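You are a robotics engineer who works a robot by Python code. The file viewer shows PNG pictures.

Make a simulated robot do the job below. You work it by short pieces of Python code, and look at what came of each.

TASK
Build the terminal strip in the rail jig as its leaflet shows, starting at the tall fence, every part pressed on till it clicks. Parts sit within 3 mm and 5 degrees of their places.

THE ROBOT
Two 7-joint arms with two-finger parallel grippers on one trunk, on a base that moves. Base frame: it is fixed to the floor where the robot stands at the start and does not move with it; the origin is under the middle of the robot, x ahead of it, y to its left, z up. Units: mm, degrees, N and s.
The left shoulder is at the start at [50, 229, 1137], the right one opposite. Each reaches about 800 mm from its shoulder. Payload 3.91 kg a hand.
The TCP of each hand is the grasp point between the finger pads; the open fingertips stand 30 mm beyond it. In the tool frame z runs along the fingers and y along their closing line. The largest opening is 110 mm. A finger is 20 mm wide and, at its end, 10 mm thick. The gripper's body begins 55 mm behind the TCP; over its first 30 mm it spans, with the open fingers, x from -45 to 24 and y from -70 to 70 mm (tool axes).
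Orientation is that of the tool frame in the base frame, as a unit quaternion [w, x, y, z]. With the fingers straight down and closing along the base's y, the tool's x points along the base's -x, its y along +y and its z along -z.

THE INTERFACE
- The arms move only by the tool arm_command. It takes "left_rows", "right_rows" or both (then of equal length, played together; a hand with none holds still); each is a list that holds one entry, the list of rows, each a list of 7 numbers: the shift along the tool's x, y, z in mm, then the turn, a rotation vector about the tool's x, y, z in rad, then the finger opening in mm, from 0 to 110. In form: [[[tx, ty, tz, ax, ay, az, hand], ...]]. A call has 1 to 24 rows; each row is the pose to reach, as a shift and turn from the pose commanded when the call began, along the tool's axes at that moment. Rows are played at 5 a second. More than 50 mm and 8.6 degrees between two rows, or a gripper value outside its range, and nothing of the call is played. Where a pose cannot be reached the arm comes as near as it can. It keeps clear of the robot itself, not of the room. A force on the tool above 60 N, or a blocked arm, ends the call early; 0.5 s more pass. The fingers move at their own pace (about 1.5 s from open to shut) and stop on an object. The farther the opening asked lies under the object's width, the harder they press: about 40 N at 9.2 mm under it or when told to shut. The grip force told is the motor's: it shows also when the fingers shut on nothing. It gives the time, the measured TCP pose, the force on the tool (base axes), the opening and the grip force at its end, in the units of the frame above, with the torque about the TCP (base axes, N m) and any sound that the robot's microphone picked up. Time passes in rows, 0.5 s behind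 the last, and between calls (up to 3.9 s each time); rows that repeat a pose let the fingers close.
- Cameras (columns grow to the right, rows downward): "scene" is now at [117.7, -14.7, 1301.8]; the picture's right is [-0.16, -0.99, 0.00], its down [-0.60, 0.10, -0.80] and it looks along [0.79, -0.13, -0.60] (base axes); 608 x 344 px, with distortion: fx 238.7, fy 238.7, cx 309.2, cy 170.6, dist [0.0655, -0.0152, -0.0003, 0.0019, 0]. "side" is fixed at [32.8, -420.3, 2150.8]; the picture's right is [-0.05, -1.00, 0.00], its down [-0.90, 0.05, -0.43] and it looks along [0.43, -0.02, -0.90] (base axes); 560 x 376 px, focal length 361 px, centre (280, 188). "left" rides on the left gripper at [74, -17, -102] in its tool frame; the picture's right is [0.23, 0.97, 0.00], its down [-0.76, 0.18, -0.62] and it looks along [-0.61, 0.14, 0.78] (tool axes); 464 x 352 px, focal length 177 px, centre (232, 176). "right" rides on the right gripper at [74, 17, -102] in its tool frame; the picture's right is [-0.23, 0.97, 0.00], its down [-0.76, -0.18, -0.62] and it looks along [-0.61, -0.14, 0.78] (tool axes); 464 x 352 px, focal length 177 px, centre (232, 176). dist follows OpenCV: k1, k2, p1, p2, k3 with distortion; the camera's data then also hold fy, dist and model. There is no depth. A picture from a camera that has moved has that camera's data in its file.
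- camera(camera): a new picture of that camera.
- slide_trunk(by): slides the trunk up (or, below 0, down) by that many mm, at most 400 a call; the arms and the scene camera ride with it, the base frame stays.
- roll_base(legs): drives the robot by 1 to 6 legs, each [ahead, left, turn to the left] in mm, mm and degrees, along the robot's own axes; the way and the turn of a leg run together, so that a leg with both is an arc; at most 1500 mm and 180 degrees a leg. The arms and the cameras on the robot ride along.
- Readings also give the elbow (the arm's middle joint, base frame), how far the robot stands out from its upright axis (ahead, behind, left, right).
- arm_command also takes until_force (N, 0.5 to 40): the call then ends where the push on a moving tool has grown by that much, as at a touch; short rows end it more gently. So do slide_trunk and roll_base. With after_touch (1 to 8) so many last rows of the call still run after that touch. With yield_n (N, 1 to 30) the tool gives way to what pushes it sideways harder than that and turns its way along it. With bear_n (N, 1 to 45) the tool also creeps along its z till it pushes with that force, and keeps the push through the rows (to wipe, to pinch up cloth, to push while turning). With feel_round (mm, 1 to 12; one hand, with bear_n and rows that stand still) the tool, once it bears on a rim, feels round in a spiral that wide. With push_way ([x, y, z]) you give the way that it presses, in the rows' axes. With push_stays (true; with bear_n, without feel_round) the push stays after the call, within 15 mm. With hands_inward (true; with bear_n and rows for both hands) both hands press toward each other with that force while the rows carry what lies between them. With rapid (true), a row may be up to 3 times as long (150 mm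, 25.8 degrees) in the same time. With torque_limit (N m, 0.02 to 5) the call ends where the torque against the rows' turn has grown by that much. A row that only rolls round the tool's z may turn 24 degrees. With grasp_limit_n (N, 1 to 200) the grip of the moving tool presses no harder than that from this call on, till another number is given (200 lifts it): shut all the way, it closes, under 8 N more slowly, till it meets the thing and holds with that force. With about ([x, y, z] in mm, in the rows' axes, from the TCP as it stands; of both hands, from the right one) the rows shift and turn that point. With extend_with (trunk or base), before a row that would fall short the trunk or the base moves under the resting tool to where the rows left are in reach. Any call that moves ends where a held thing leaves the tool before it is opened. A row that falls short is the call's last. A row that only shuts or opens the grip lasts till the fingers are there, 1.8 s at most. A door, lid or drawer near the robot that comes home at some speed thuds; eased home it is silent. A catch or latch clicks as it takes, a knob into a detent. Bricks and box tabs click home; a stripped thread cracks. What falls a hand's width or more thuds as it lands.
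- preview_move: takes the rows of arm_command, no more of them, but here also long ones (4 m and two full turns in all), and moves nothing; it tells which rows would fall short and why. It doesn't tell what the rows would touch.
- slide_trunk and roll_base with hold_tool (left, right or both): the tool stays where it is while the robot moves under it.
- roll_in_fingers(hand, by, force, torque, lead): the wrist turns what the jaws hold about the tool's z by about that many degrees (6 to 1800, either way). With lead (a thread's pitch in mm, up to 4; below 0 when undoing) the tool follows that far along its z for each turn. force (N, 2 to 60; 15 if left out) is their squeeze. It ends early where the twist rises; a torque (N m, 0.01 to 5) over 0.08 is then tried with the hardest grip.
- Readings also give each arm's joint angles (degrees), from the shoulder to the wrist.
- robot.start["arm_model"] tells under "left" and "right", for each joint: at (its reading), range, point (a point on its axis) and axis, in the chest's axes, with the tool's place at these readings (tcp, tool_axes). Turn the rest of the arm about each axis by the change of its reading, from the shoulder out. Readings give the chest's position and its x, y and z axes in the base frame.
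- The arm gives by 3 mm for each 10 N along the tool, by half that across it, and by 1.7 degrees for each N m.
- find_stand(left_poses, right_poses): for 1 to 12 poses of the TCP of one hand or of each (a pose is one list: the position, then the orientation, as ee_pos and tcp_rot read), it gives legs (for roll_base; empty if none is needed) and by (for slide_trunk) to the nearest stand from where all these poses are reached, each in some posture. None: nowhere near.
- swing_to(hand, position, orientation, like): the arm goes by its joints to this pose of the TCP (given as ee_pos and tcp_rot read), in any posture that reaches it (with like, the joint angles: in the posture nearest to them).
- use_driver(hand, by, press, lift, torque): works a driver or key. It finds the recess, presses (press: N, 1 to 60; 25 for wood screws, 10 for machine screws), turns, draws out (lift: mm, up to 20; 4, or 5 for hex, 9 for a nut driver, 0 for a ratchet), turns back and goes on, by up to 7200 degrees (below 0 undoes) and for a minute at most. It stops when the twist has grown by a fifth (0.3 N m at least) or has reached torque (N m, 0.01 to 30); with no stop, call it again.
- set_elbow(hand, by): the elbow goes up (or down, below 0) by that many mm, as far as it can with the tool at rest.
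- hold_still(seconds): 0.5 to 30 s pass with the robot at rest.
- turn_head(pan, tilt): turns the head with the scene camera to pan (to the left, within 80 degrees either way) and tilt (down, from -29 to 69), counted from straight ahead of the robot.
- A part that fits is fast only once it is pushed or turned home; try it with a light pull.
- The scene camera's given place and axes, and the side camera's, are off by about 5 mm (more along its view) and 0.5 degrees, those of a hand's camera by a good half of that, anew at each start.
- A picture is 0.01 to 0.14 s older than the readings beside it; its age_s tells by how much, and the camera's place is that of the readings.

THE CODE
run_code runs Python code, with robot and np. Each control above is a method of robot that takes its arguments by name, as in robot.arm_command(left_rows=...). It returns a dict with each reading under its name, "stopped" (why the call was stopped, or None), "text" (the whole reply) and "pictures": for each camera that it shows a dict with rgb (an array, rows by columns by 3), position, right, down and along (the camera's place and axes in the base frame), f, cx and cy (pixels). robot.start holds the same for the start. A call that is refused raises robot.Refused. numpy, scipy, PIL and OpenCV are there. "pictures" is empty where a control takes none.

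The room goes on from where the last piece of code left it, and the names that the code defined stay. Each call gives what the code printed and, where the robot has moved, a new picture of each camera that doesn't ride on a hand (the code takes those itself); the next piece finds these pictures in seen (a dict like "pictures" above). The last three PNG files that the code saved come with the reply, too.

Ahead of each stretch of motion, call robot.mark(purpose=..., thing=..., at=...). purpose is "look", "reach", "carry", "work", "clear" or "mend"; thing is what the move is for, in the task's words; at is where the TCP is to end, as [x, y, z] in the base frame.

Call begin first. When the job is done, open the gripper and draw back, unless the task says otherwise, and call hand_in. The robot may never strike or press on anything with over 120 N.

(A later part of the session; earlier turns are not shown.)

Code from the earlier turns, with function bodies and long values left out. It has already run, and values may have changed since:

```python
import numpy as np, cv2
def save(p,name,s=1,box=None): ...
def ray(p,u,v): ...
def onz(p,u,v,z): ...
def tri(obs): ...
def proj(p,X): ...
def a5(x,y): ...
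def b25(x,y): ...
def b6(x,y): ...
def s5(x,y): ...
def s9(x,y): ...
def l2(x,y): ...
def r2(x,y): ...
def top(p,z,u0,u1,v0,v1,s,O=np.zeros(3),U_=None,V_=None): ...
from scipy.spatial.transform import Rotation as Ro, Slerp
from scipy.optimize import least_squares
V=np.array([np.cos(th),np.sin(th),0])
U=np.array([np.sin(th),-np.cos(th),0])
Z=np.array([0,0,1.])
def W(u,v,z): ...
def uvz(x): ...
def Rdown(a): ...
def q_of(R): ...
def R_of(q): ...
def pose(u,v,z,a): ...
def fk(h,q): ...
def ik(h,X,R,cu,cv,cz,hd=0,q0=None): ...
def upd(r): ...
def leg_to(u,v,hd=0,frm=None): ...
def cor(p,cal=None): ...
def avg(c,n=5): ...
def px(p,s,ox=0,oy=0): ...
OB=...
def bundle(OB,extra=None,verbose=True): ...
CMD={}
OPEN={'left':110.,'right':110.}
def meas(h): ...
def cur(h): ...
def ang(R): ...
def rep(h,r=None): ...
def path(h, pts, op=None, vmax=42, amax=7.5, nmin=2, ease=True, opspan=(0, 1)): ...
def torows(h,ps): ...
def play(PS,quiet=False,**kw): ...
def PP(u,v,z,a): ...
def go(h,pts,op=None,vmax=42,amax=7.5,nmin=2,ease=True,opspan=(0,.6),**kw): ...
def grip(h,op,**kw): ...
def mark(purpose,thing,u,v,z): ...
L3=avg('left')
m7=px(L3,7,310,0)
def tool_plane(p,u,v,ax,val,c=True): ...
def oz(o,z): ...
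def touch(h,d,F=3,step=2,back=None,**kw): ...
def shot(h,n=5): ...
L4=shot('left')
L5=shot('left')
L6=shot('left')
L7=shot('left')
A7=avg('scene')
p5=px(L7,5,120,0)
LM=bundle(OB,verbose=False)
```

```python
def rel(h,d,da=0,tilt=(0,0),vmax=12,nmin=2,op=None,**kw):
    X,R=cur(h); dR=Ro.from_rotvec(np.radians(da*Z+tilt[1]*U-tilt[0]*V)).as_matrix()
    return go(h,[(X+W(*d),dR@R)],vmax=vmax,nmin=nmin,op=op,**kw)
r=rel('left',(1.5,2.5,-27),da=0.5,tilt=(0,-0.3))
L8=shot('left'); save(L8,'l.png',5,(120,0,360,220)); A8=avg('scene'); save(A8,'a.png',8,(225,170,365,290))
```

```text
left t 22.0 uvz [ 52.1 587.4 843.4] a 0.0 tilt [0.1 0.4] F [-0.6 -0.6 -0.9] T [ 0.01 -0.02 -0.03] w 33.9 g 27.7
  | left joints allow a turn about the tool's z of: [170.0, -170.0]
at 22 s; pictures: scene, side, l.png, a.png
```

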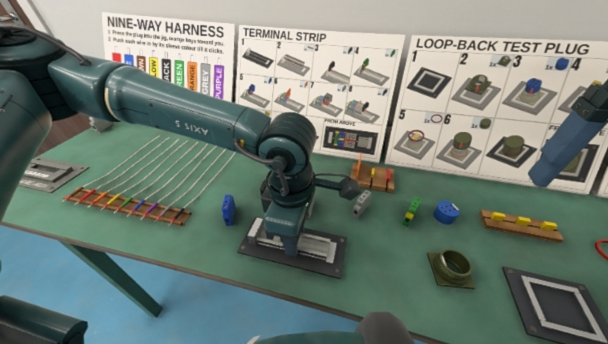

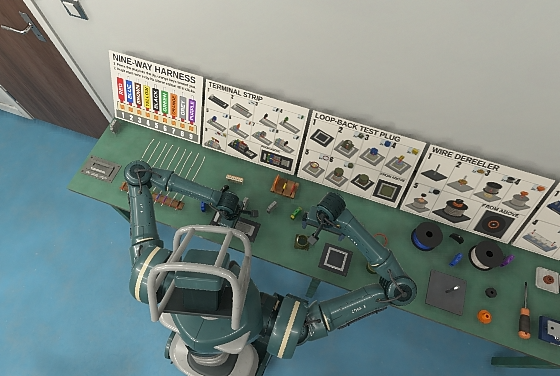

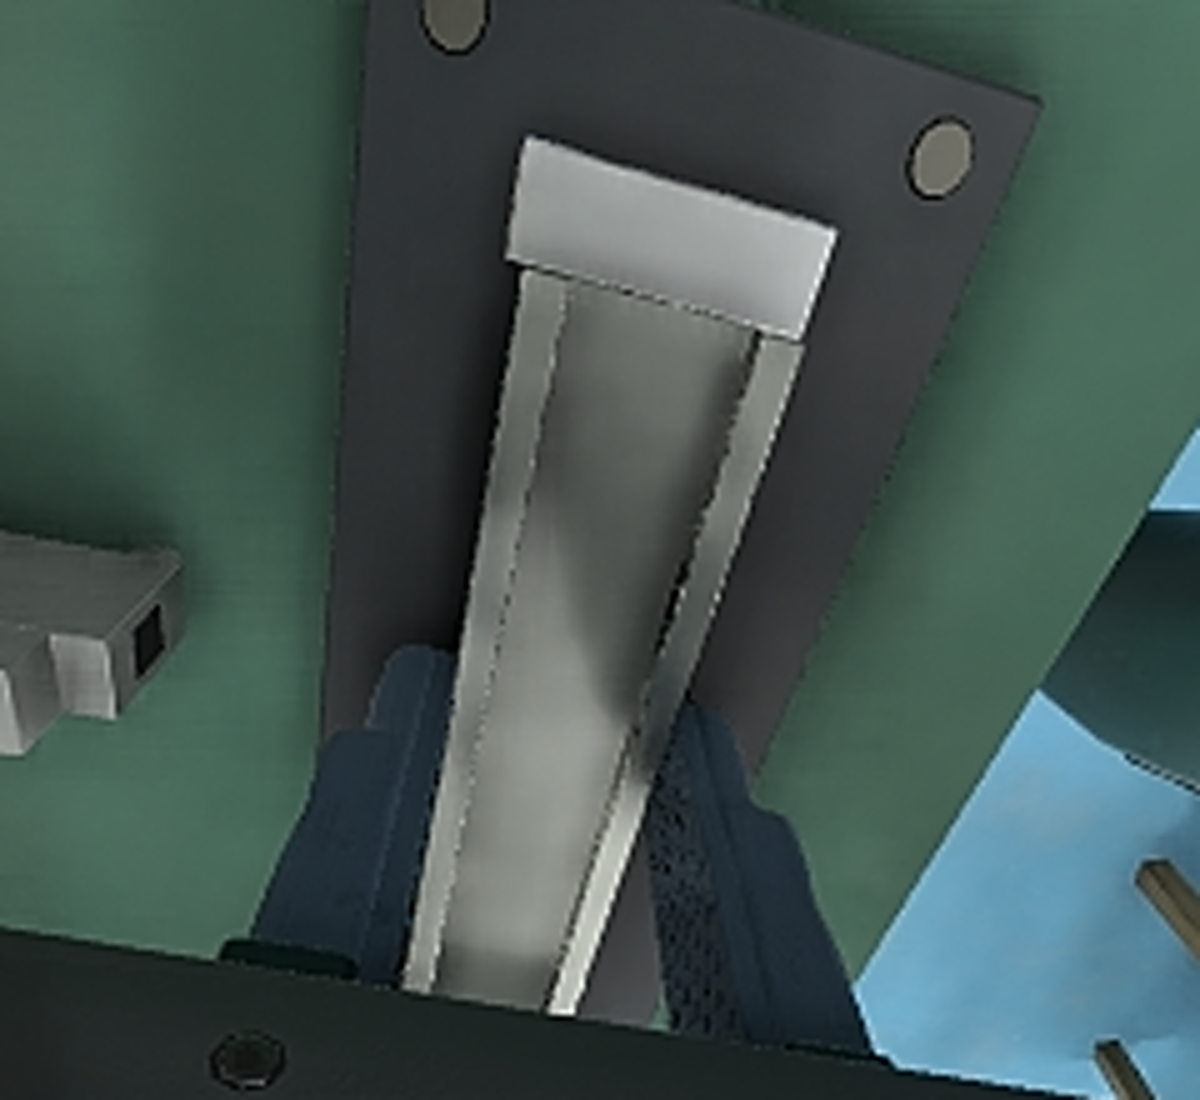

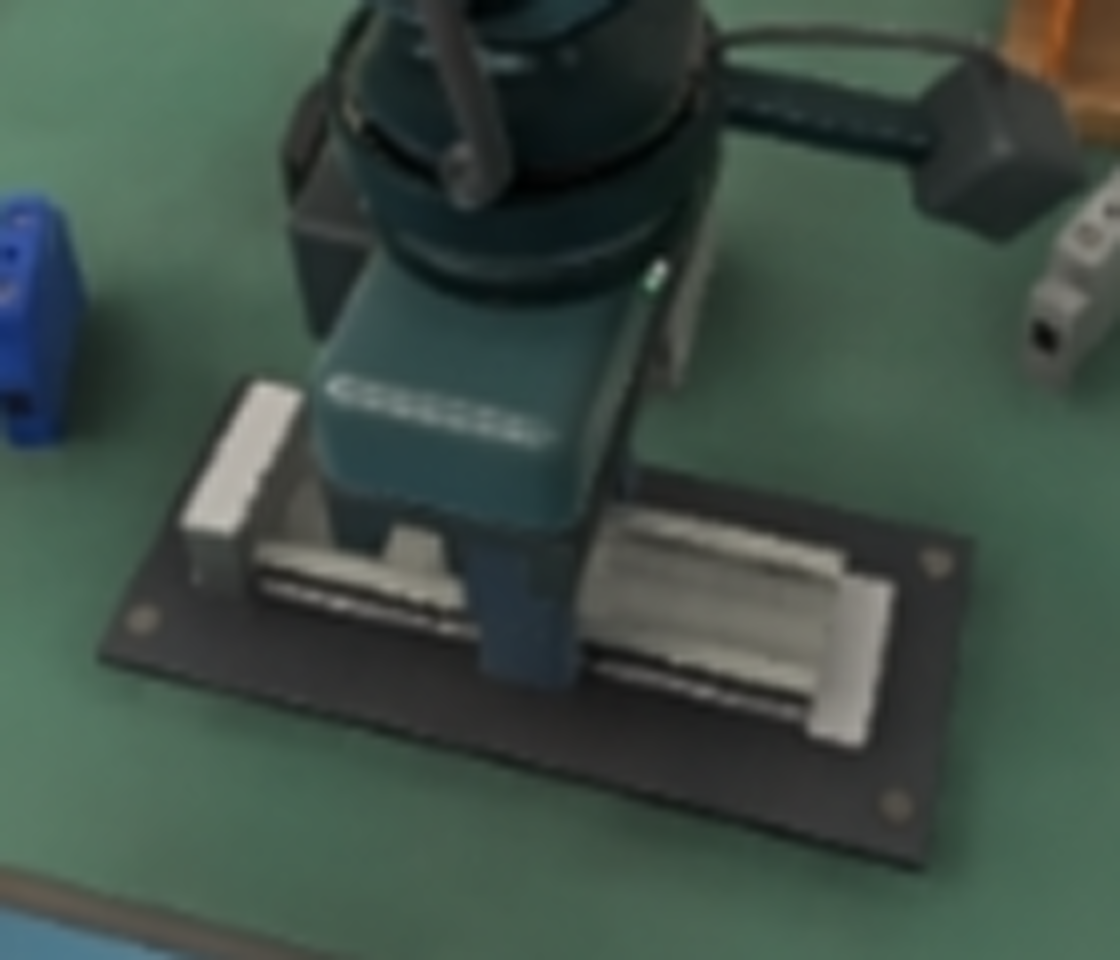

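```python
q5=px(L8,5,120,0)
for z in (809,810,811): print([oz(q5(*q),z).tolist() for q in [(526,136),(838,229),(804,341),(507,257)]])
print([oz(q5(*q),806.5).tolist() for q in [(456,14),(940,158)]])
print([oz(p5(*q),806.5).tolist() for q in [(455,22),(866,145)]])
print([oz(q5(*q),821.5).tolist() for q in [(522,267),(806,346),(572,1014),(401,988)]])
print([oz(q5(*q),805.5).tolist() for q in [(368,0),(322,735),(1044,101),(757,775)]])
print([oz(p5(*q),805.5).tolist() for q in [(385,0),(332,720),(950,96),(730,700)]])
```

```text
[[129.6, 607.1, 809.0], [129.6, 566.9, 809.0], [117.2, 566.3, 809.0], [117.4, 607.1, 809.0]]
[[129.6, 607.0, 810.0], [129.6, 567.1, 810.0], [117.3, 566.6, 810.0], [117.5, 607.0, 810.0]]
[[129.6, 607.0, 811.0], [129.5, 567.4, 811.0], [117.4, 566.8, 811.0], [117.5, 607.0, 811.0]]
[[138.3, 617.1, 806.5], [139.0, 556.9, 806.5]]
[[135.1, 616.9, 806.5], [135.4, 557.0, 806.5]]
[[117.8, 604.7, 821.5], [117.7, 569.0, 821.5], [-5.9, 569.4, 821.5], [-6.4, 605.1, 821.5]]
[[137.3, 627.3, 805.5], [39.2, 627.0, 805.5], [146.7, 547.0, 805.5], [49.2, 546.7, 805.5]]
[[135.2, 626.6, 805.5], [23.1, 626.9, 805.5], [143.1, 547.5, 805.5], [46.6, 546.0, 805.5]]
at 22 s; pictures: none, as the robot has not moved
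```

```python
for p in (L3,L4,L5,L6,L7,L8):
    X,R=p['tool']; print((R.T@(p['position']-X)).round(1),(R.T@p['along']).round(4),(R.T@p['right']).round(4))
def touch(h,d,F=3,step=2,back=None,pre=None,**kw):
    X,R=cur(h); d=W(*d); n=max(2,int(np.ceil(np.linalg.norm(d)/step))); ps=[]
    if pre is not None:
        X=X+W(*pre[:3]); R=Ro.from_rotvec(np.radians(pre[3])*Z).as_matrix()@R; ps=[(X,R,OPEN[h])]
    ps+=[(X+d*(i+1)/n,R,OPEN[h]) for i in range(n)]
    if back is not None:
        ps.append((X+d+W(*back),R,OPEN[h])); kw['after_touch']=1
    r=play({h:ps},until_force=F,**kw)
    if r['stopped']:
        e=d/np.linalg.norm(d); b=W(*back) if back is not None else 0
        CMD[h]=(X+e*((meas(h)[0]-b-X)@e)+b,R)
    print('  cmd',uvz(CMD[h][0]),round(ang(CMD[h][1]),2)); return r
r=touch('left',(0,0,-12),F=8,step=1.2,pre=(-0.7,-0.2,-0.5,0.2))
L9=shot('left'); save(L9,'l.png',5,(120,0,360,220)); A9=avg('scene'); save(A9,'a.png',8,(225,170,365,290))
```

```text
[  74.6  -17.1 -101.5] [-0.6069  0.1413  0.7821] [ 2.265e-01  9.741e-01 -3.000e-04]
[  73.9  -18.3 -102. ] [-0.608   0.1403  0.7815] [2.258e-01 9.742e-01 9.000e-04]
[ 74.5 -17.9 -99.8] [-0.6075  0.1413  0.7816] [0.2281 0.9736 0.0012]
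[  72.2  -17.3 -103. ] [-0.6068  0.141   0.7823] [0.2276 0.9738 0.001 ]
[  72.9  -17.7 -101.7] [-0.6081  0.1422  0.7811] [ 0.2247  0.9744 -0.0025]
[  74.4  -17.2 -103.2] [-0.607   0.1438  0.7816] [ 2.297e-01  9.733e-01 -7.000e-04]
left t 24.2 uvz [ 52.3 587.5 839.4] a 0.6 tilt [ 0.1 -0.2] F [-0.6 -0.2  1.1] T [-0.01 -0.08 -0.03] w 33.9 g 27.2
  STOPPED: stopped in row 9 (left hand): the force on the tool changed by as much as was asked; the commanded pose now lies on the row's line, as far along as the tool got
  | left joints allow a turn about the tool's z of: [170.0, -170.0]
  | stopped in row 9 (left hand): the force on the tool changed by as much as was asked; the commanded pose now lies on the row's line, as far along as the tool got
  cmd [ 52.8 588.5 839.4] 0.9
at 24 s; pictures: scene, side, l.png, a.png
```

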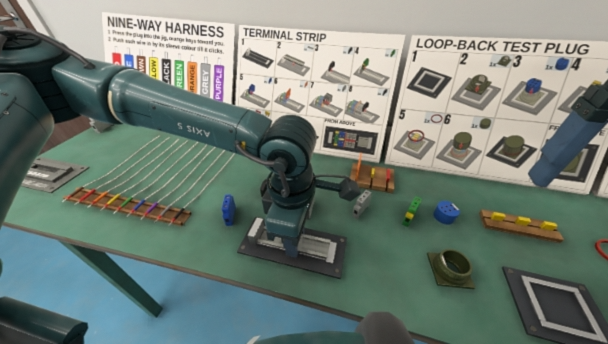

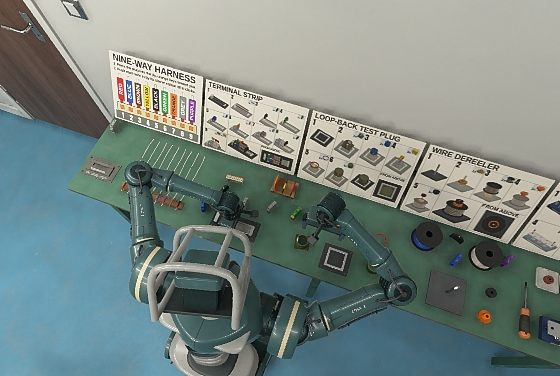

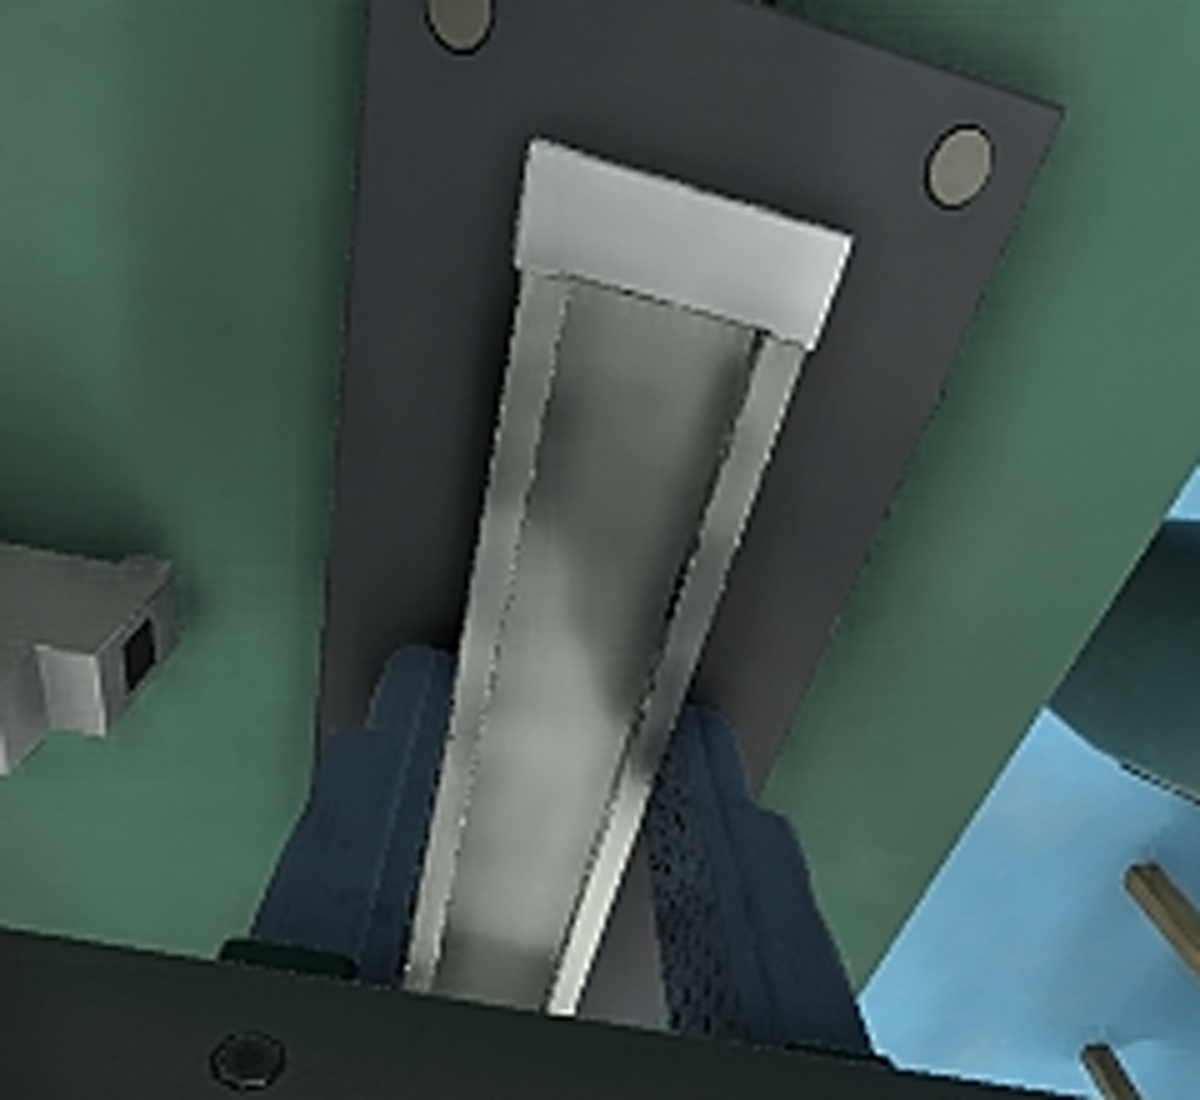

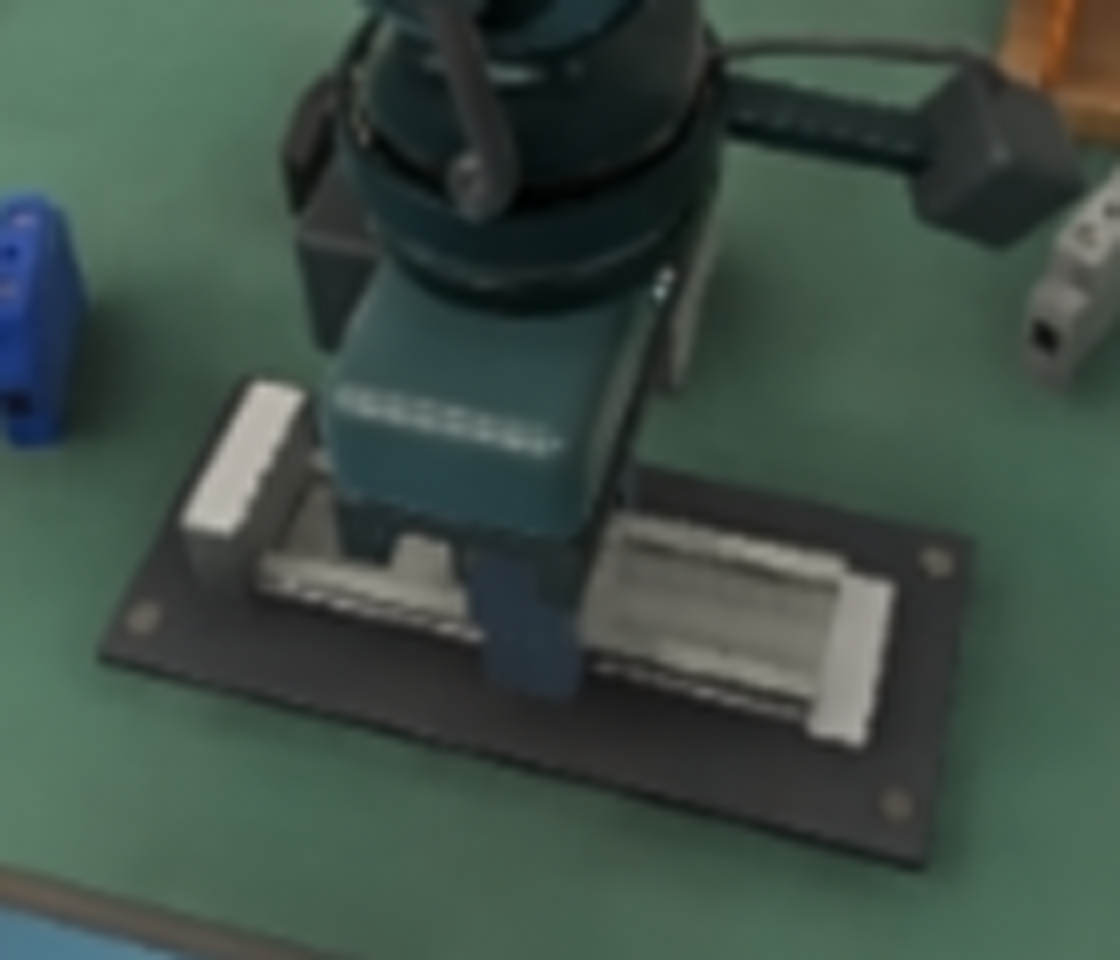

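```python
# jig frame: (u,v,z) from pocket centre, plate top
JP={'sBR':(87,30,1.0),'sFR':(87,-30,1.0),'sBL':(-87,30,1.0),'sFL':(-87,-30,1.0),'lBR':(77.5,20,3.5),'lFR':(77.5,-20,3.5),'lFL':(65.5,-20,3.5),'lBL':(65.5,20,3.5),'pFR':(95,-40,0),'pBR':(95,40,0),'pFL':(-95,-40,0),'pBL':(-95,40,0)}
J0=np.array([50.,586.7,805.7])
def JW(a): a=np.array(a,float)+J0; return W(*a)
def pnp(p,pts,lines=()):
    q0=cor(p)
    def mk(x):
        q=dict(q0); dR=Ro.from_rotvec(np.radians(x[3:])).as_matrix(); q['position']=q0['position']+x[:3]
        for k in('right','down','along'): q[k]=dR@q0[k]
        return q
    def f(x):
        q=mk(x); res=[]
        for n,o in pts: res+=list((proj(q,JW(JP[n] if isinstance(n,str) else n))[0]-o[1:])/.3)
        for (v,z),o in lines: res.append((onz(q,o[1],o[2],J0[2]+z)@V-J0[1]-v)/.3)
        return np.r_[res,x[:3]/5,x[3:5]/.25,x[5]/1.5]
    s=least_squares(f,np.zeros(6)); print('pnp d',uvz(s.x[:3]),'rot',uvz(s.x[3:]*10)/10,'res',(s.fun[:-6]*.3).round(1)); return mk(s.x)
def jz(q,o,z): return (uvz(onz(q,o[1],o[2],J0[2]+z))-J0).round(1)
t5=px(L9,5,120,0)
Q=pnp(L9,[('sBR',t5(461,13)),('sFR',t5(960,167)),('lBR',t5(534,138)),('lFR',t5(855,237)),('lFL',t5(816,352)),('lBL',t5(514,264)),('pFR',t5(1067,107))],[((40,0),t5(316,745)),((-40,0),t5(770,770))])
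print([jz(Q,t5(*q),11).tolist() for q in [(524,266),(809,345),(572,1014),(402,988)]],[jz(Q,t5(*q),4.5).tolist() for q in [(575,278),(757,329)]])
save(L9,'l.png',14,(215,20,300,85))
```

```text
pnp d [-1.4  0.2  1.8] rot [-0.01 -0.16 -0.09] res [ 0.5 -1.3 -0.2 -0.  -0.1  0.9 -0.4  0.6 -0.5 -0.4 -0.1  0.2  0.2 -0.1
  0.5  0.3]
[[66.3, 18.6, 11.0], [66.5, -17.2, 11.0], [-56.9, -17.1, 11.0], [-57.2, 18.3, 11.0]] [[66.0, 12.3, 4.5], [66.1, -11.7, 4.5]]
at 24 s; pictures: l.png
```

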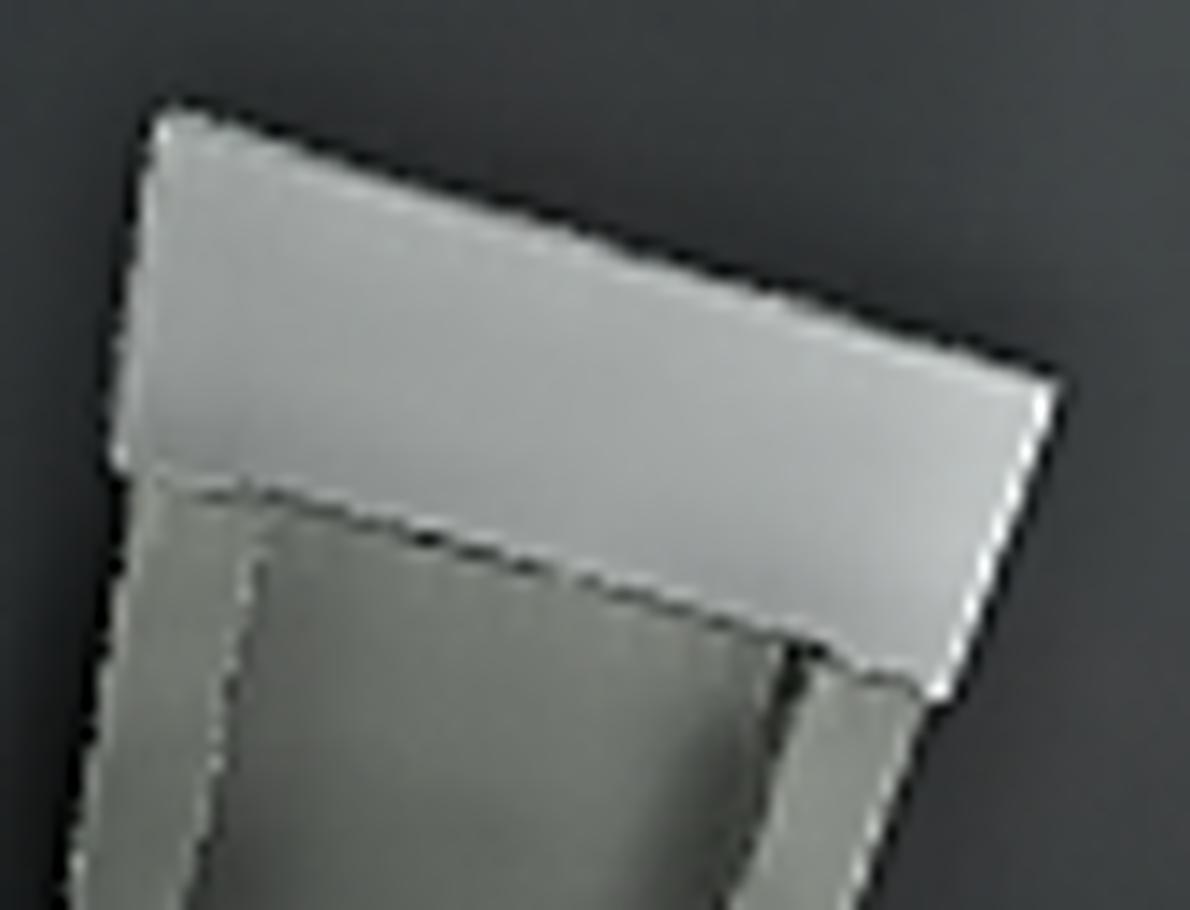

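```python
mark('work','rail',50.7,586.8,835)
r=touch('left',(0,0,-10),F=12,step=1.0,pre=(-1.5,-0.6,0.2,0))
L10=shot('left'); save(L10,'l.png',5,(120,0,360,220)); A9=avg('scene'); save(A9,'a.png',8,(225,170,365,290))
```

```text
left t 26.9 uvz [ 51.1 587.4 835.6] a 0.6 tilt [-0.2 -0.1] F [-0.2 -0.4  0.8] T [ 0.04  0.03 -0.01] w 33.9 g 27.6
  STOPPED: stopped in row 11 (left hand): the force on the tool changed by as much as was asked; the commanded pose now lies on the row's line, as far along as the tool got
  | left joints allow a turn about the tool's z of: [170.0, -170.0]
  | stopped in row 11 (left hand): the force on the tool changed by as much as was asked; the commanded pose now lies on the row's line, as far along as the tool got
  cmd [ 51.3 587.9 835.6] 0.9
at 27 s; pictures: scene, side, l.png, a.png
```

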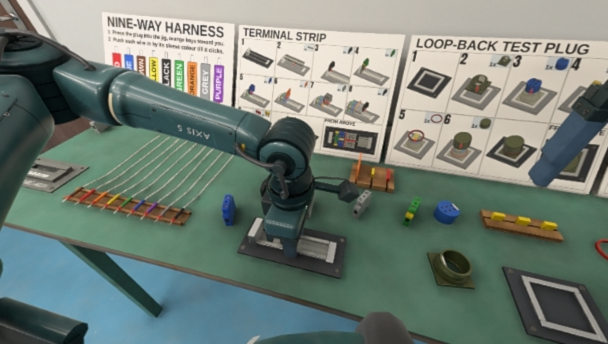

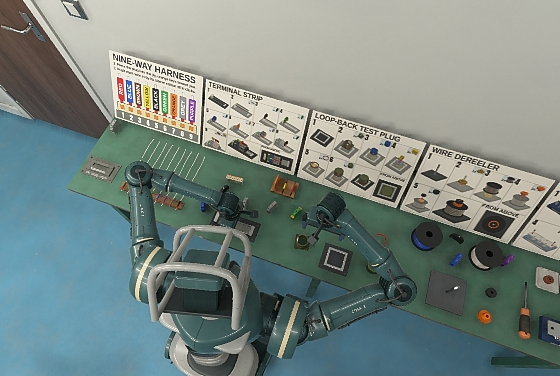

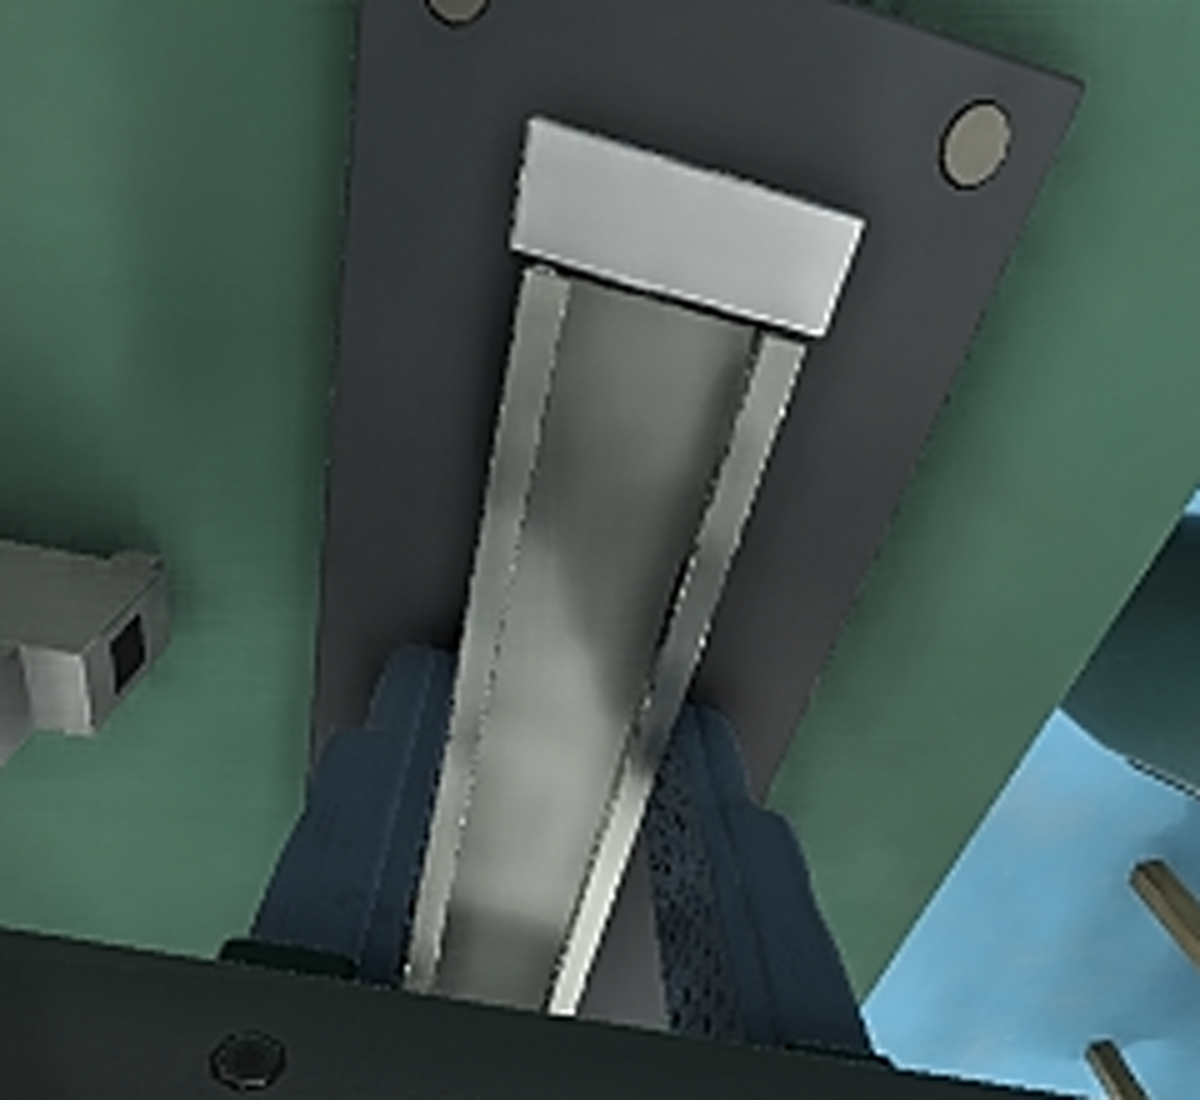

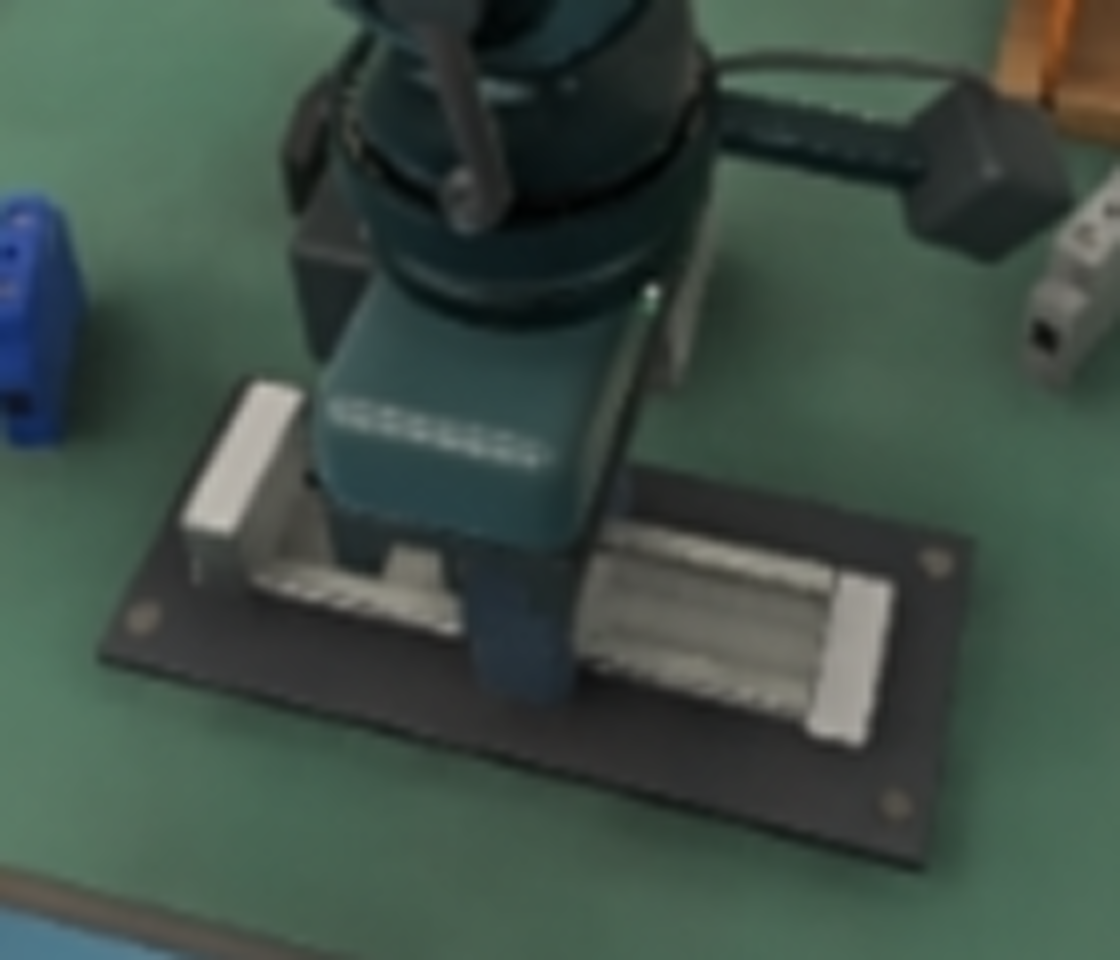

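```python
r=touch('left',(0,0,-14),F=28,step=1.5)
print(r['text'])
L11=shot('left'); save(L11,'l.png',5,(120,0,360,220))
```

```text
left t 29.3 uvz [ 51.2 587.4 835.6] a 0.6 tilt [-0.2 -0. ] F [ 0.4 -0.2  0.9] T [ 0.02 -0.02  0.03] w 33.9 g 27.4
  STOPPED: stopped in row 10 (left hand): the force on the tool changed by as much as was asked; the commanded pose now lies on the row's line, as far along as the tool got
  | left joints allow a turn about the tool's z of: [170.0, -170.0]
  | stopped in row 10 (left hand): the force on the tool changed by as much as was asked; the commanded pose now lies on the row's line, as far along as the tool got
  cmd [ 51.3 587.9 835.6] 0.9
time: 29.3
left_ee_pos: [519.2, -279.4, 835.6]
left_tcp_rot: [0.001, -0.554, 0.832, 0.001]
left_contact_force: [-0.4, -0.3, 0.9]
left_wrist_torque: [-0.03, -0.01, 0.03]
left_grip_width: 33.9
left_grasp_force: 27.4
left_joint angles: [99.0, 36.8, -105.2, 124.7, -89.5, 78.0, -2.7]
left_elbow: [603.4, 1.6, 1087.8]
right_ee_pos: [400.4, -583.5, 1057.6]
right_tcp_rot: [-0.001, 0.201, 0.98, 0.0]
right_contact_force: [-0.4, -0.8, 0.9]
right_wrist_torque: [0.01, 0.0, 0.02]
right_grip_width: 109.9
right_grasp_force: 0.0
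right_joint angles: [105.1, 53.0, -68.9, 115.3, -65.7, 114.9, -110.5]
right_elbow: [203.3, -763.2, 1112.2]
left joints allow a turn about the tool's z of: [170.0, -170.0]
trunk travel left (down, up): [-274.0, 229.0]
robot x, y, heading: [163.0, -241.0, -23.1]
stands out: [399.0, 295.0, 464.0, 533.0]
chest position: [162.5, -241.5, 1052.6]
chest axes: [[0.9191, -0.3941, 0.0002], [0.3941, 0.9191, 0.0], [-0.0002, 0.0001, 1.0]]
head pan, tilt: [14.9, 41.9]
stopped in row 10 (left hand): the force on the tool changed by as much as was asked; the commanded pose now lies on the row's line, as far along as the tool got
at 29 s; pictures: scene, side, l.png
```

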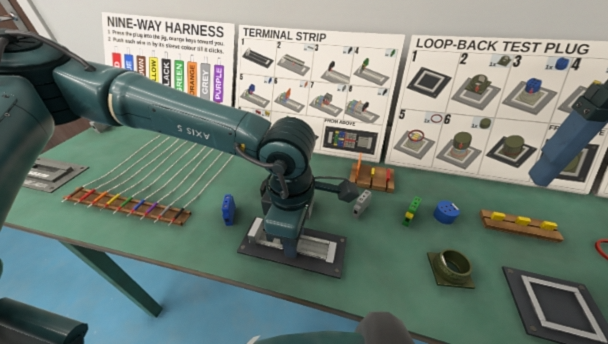

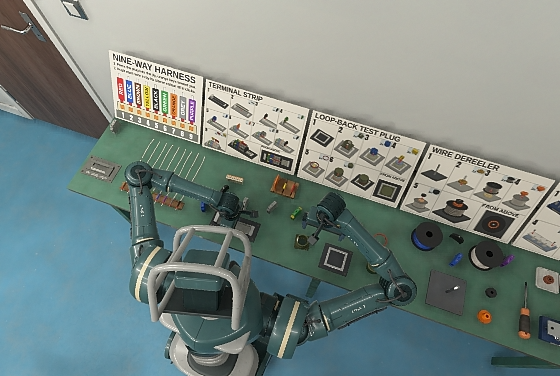

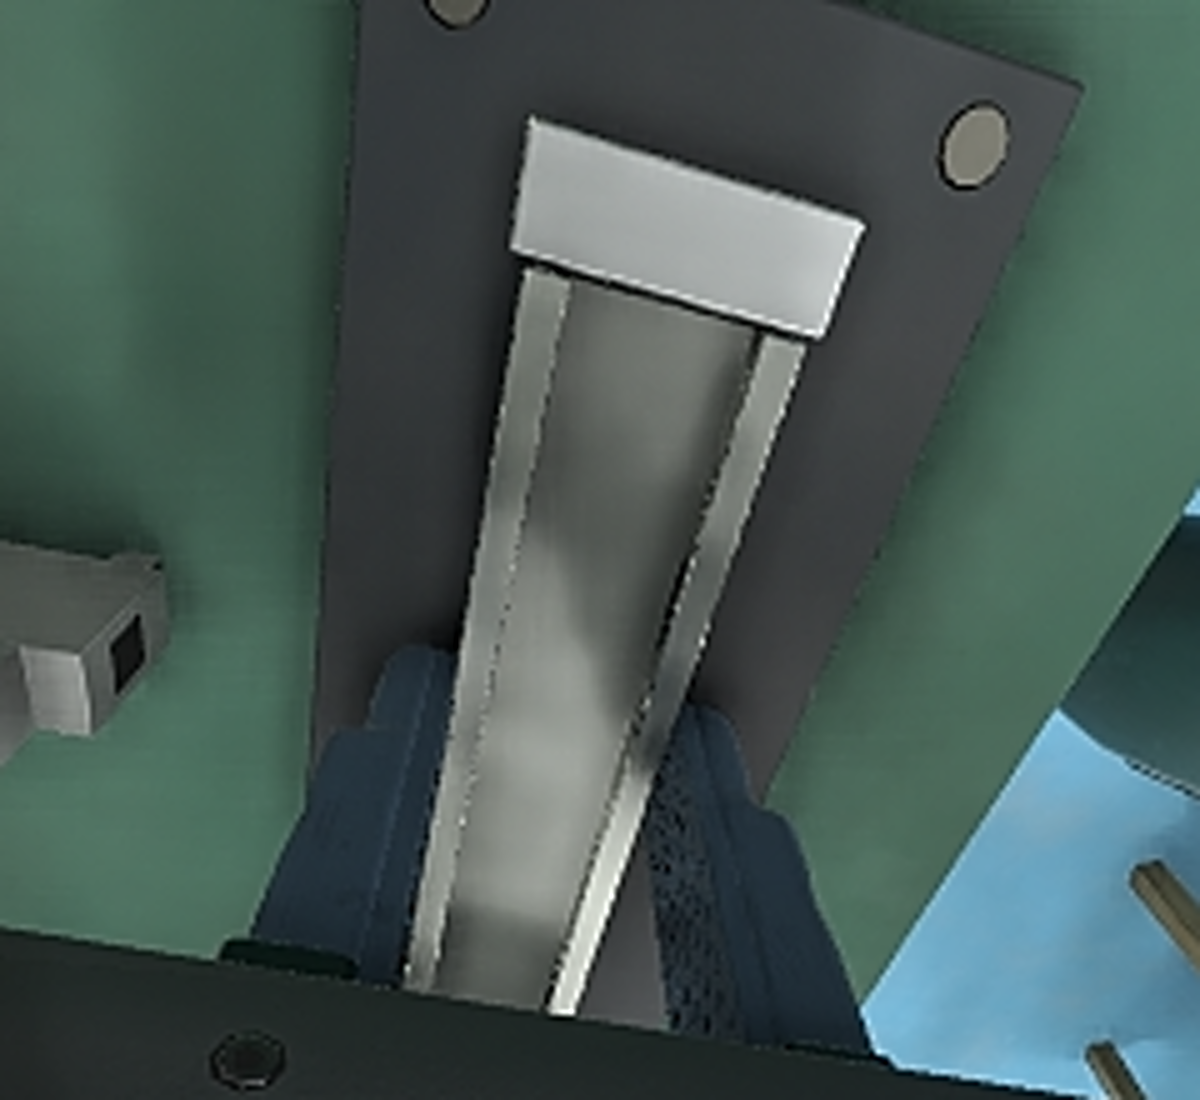

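```python
def pull(h,d=2.0):
    X,R=cur(h); return play({h:[(X+Z*d*k,R,OPEN[h]) for k in (.5,1,1,1)]})
r=pull('left',2.0)
L12=shot('left'); save(L12,'l.png',5,(120,0,360,220))
```

```text
left t 30.2 uvz [ 48.5 586.7 835.9] a 0.4 tilt [ 0.1 -0.1] F [ 1.5  0.6 -1.9] T [ 0.02 -0.1  -0.09] w 33.9 g 27.9
  | left_mean force: [0.23, -2.1, -1.82]
  | right_mean force: [0.16, -0.39, 0.17]
  | left joints allow a turn about the tool's z of: [170.0, -170.0]
at 30 s; pictures: scene, side, l.png
```

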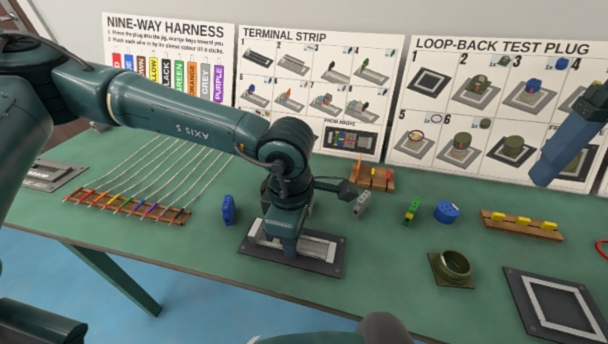

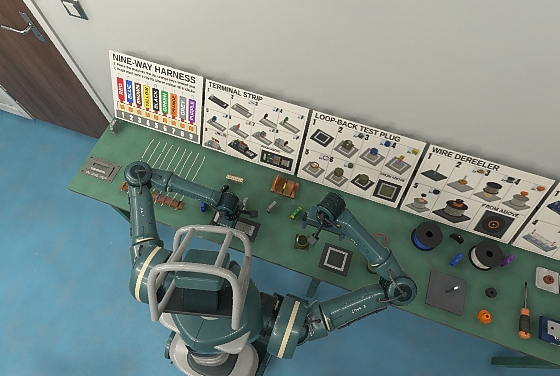

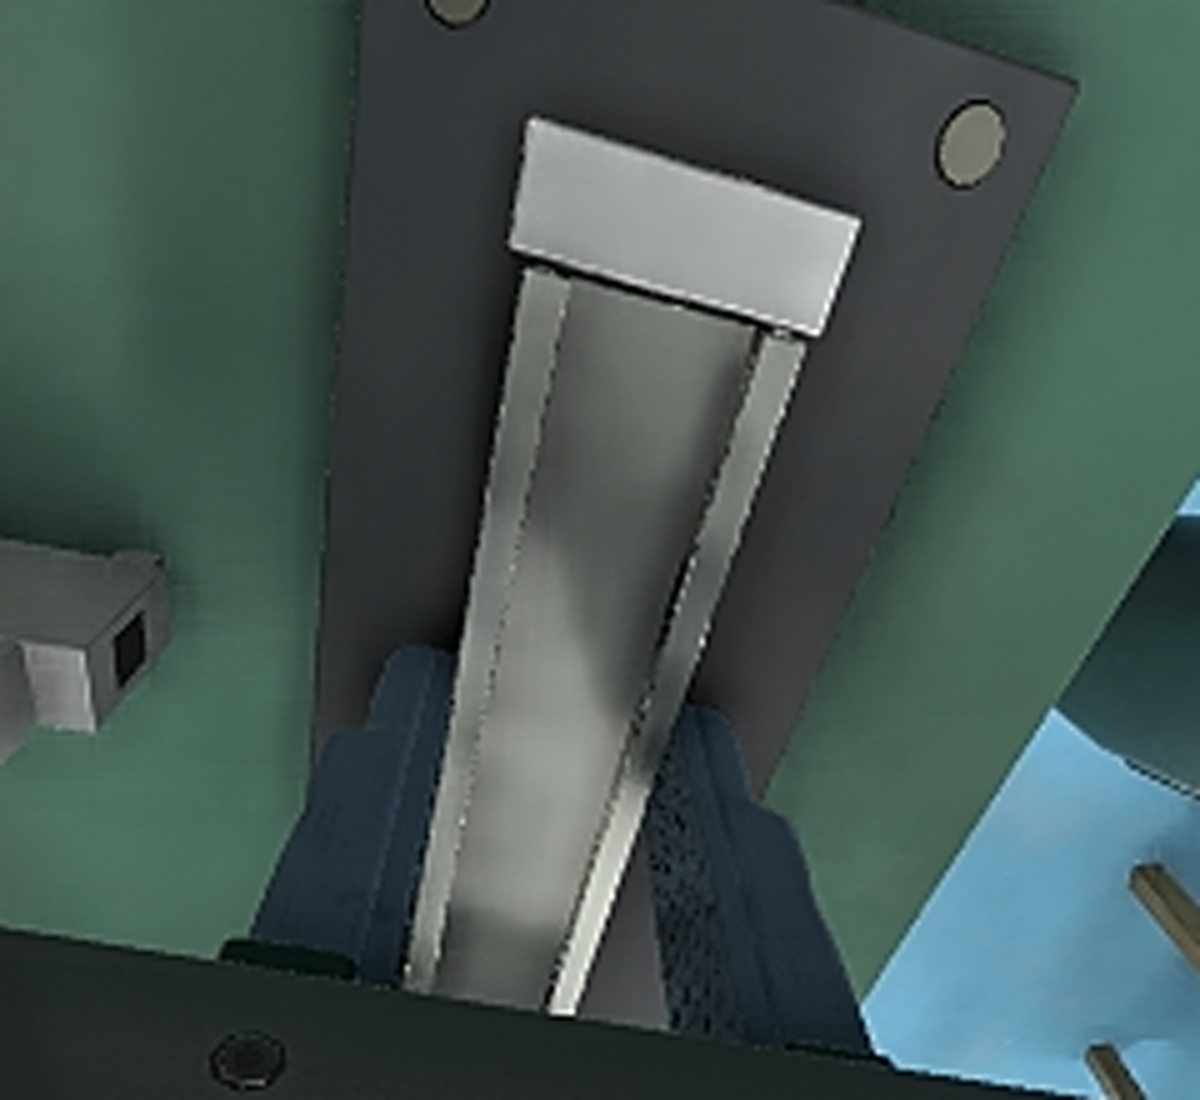

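```python
r=rel('left',(0.2,0,-2.5))
r=grip('left',42)
X,R=cur('left')
r=play({'left':[(X+Z*6,R,42),(X+Z*12,R,42),(X+Z*13,R,42),(X+Z*13,R,24),(X+Z*12.5,R,24)]})
r=touch('left',(0,0,-22),F=35,step=2.5)
L12=shot('left'); save(L12,'l.png',5,(120,0,360,220))
```

```text
left t 30.9 uvz [ 50.  587.  835.8] a 0.6 tilt [0. 0.] F [0.6 0.1 1.3] T [ 0.02  0.05 -0.01] w 33.9 g 28.0
  | left joints allow a turn about the tool's z of: [170.0, -170.0]
left t 31.5 uvz [ 50.  587.5 835.7] a 0.6 tilt [0. 0.] F [0.4 1.3 2. ] T [-0.02 -0.01  0.  ] w 41.8 g 0.0
  | left_mean force: [0.36, -0.26, 1.8]
  | right_mean force: [-0.03, -0.21, 0.02]
  | left joints allow a turn about the tool's z of: [170.0, -170.0]
left t 33.2 uvz [ 51.1 586.9 847.3] a 0.6 tilt [0. 0.] F [-0.3  0.3 -0.1] T [ 0.02 -0.   -0.01] w 23.3 g 0.0
  | left joints allow a turn about the tool's z of: [170.0, -170.0]
left t 35.6 uvz [ 50.1 589.2 844.3] a 0.6 tilt [-0.1  0.1] F [-0.1  1.   4. ] T [ 0.04 -0.02 -0.01] w 23.3 g 0.1
  STOPPED: stopped in row 9 (left hand): the force on the tool changed by as much as was asked; the commanded pose now lies on the row's line, as far along as the tool got
  | left joints allow a turn about the tool's z of: [170.0, -170.0]
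  | stopped in row 9 (left hand): the force on the tool changed by as much as was asked; the commanded pose now lies on the row's line, as far along as the tool got
  cmd [ 51.5 587.9 844.3] 0.9
at 36 s; pictures: scene, side, l.png
```

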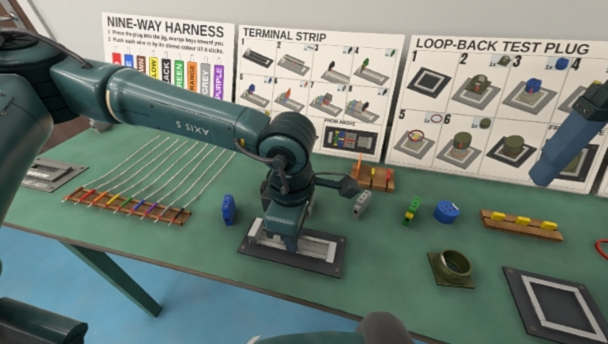

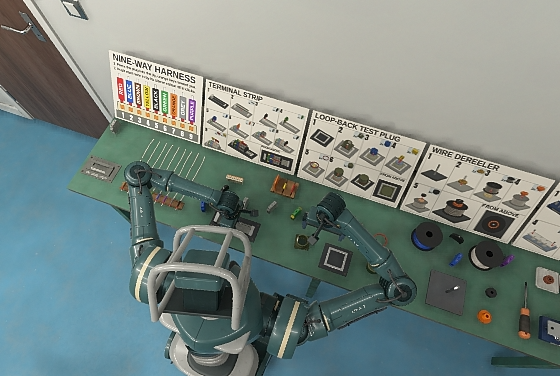

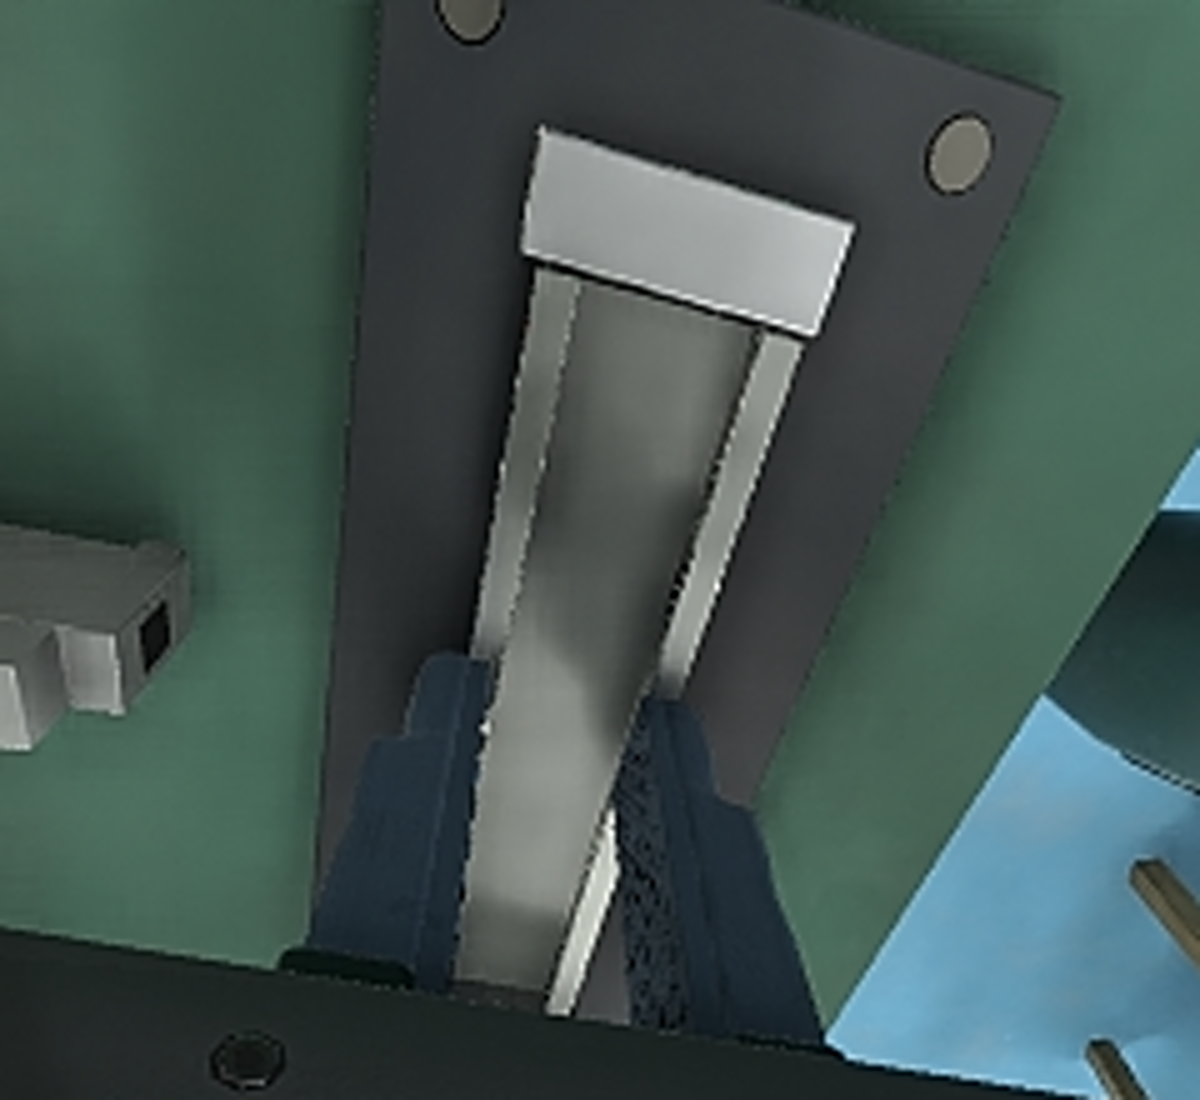

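```python
print([oz(m7(*q),836).tolist() for q in [(272,1003),(225,1045),(320,1122),(373,1078)]])
mark('reach','black end clamp',-47.8,706.2,838)
r=go('left',[(45,592,890,0),(-47,707,884,-21)],op=62,vmax=36)
L13=shot('left'); save(L13,'l.png',3,(0,0,464,240)); save(L13,'b.png',10,(170,90,290,190))
```

```text
[[-40.2, 714.3, 836.0], [-47.9, 716.2, 836.0], [-55.4, 693.6, 836.0], [-46.6, 691.5, 836.0]]
left t 37.4 uvz [-47.5 707.1 882.6] a -21.3 tilt [ 0.1 -0.1] F [0.2 0.1 0. ] T [-0.02  0.02  0.02] w 61.4 g 0.1
  | left joints allow a turn about the tool's z of: [110.0, -230.0]
at 37 s; pictures: scene, side, l.png, b.png
```

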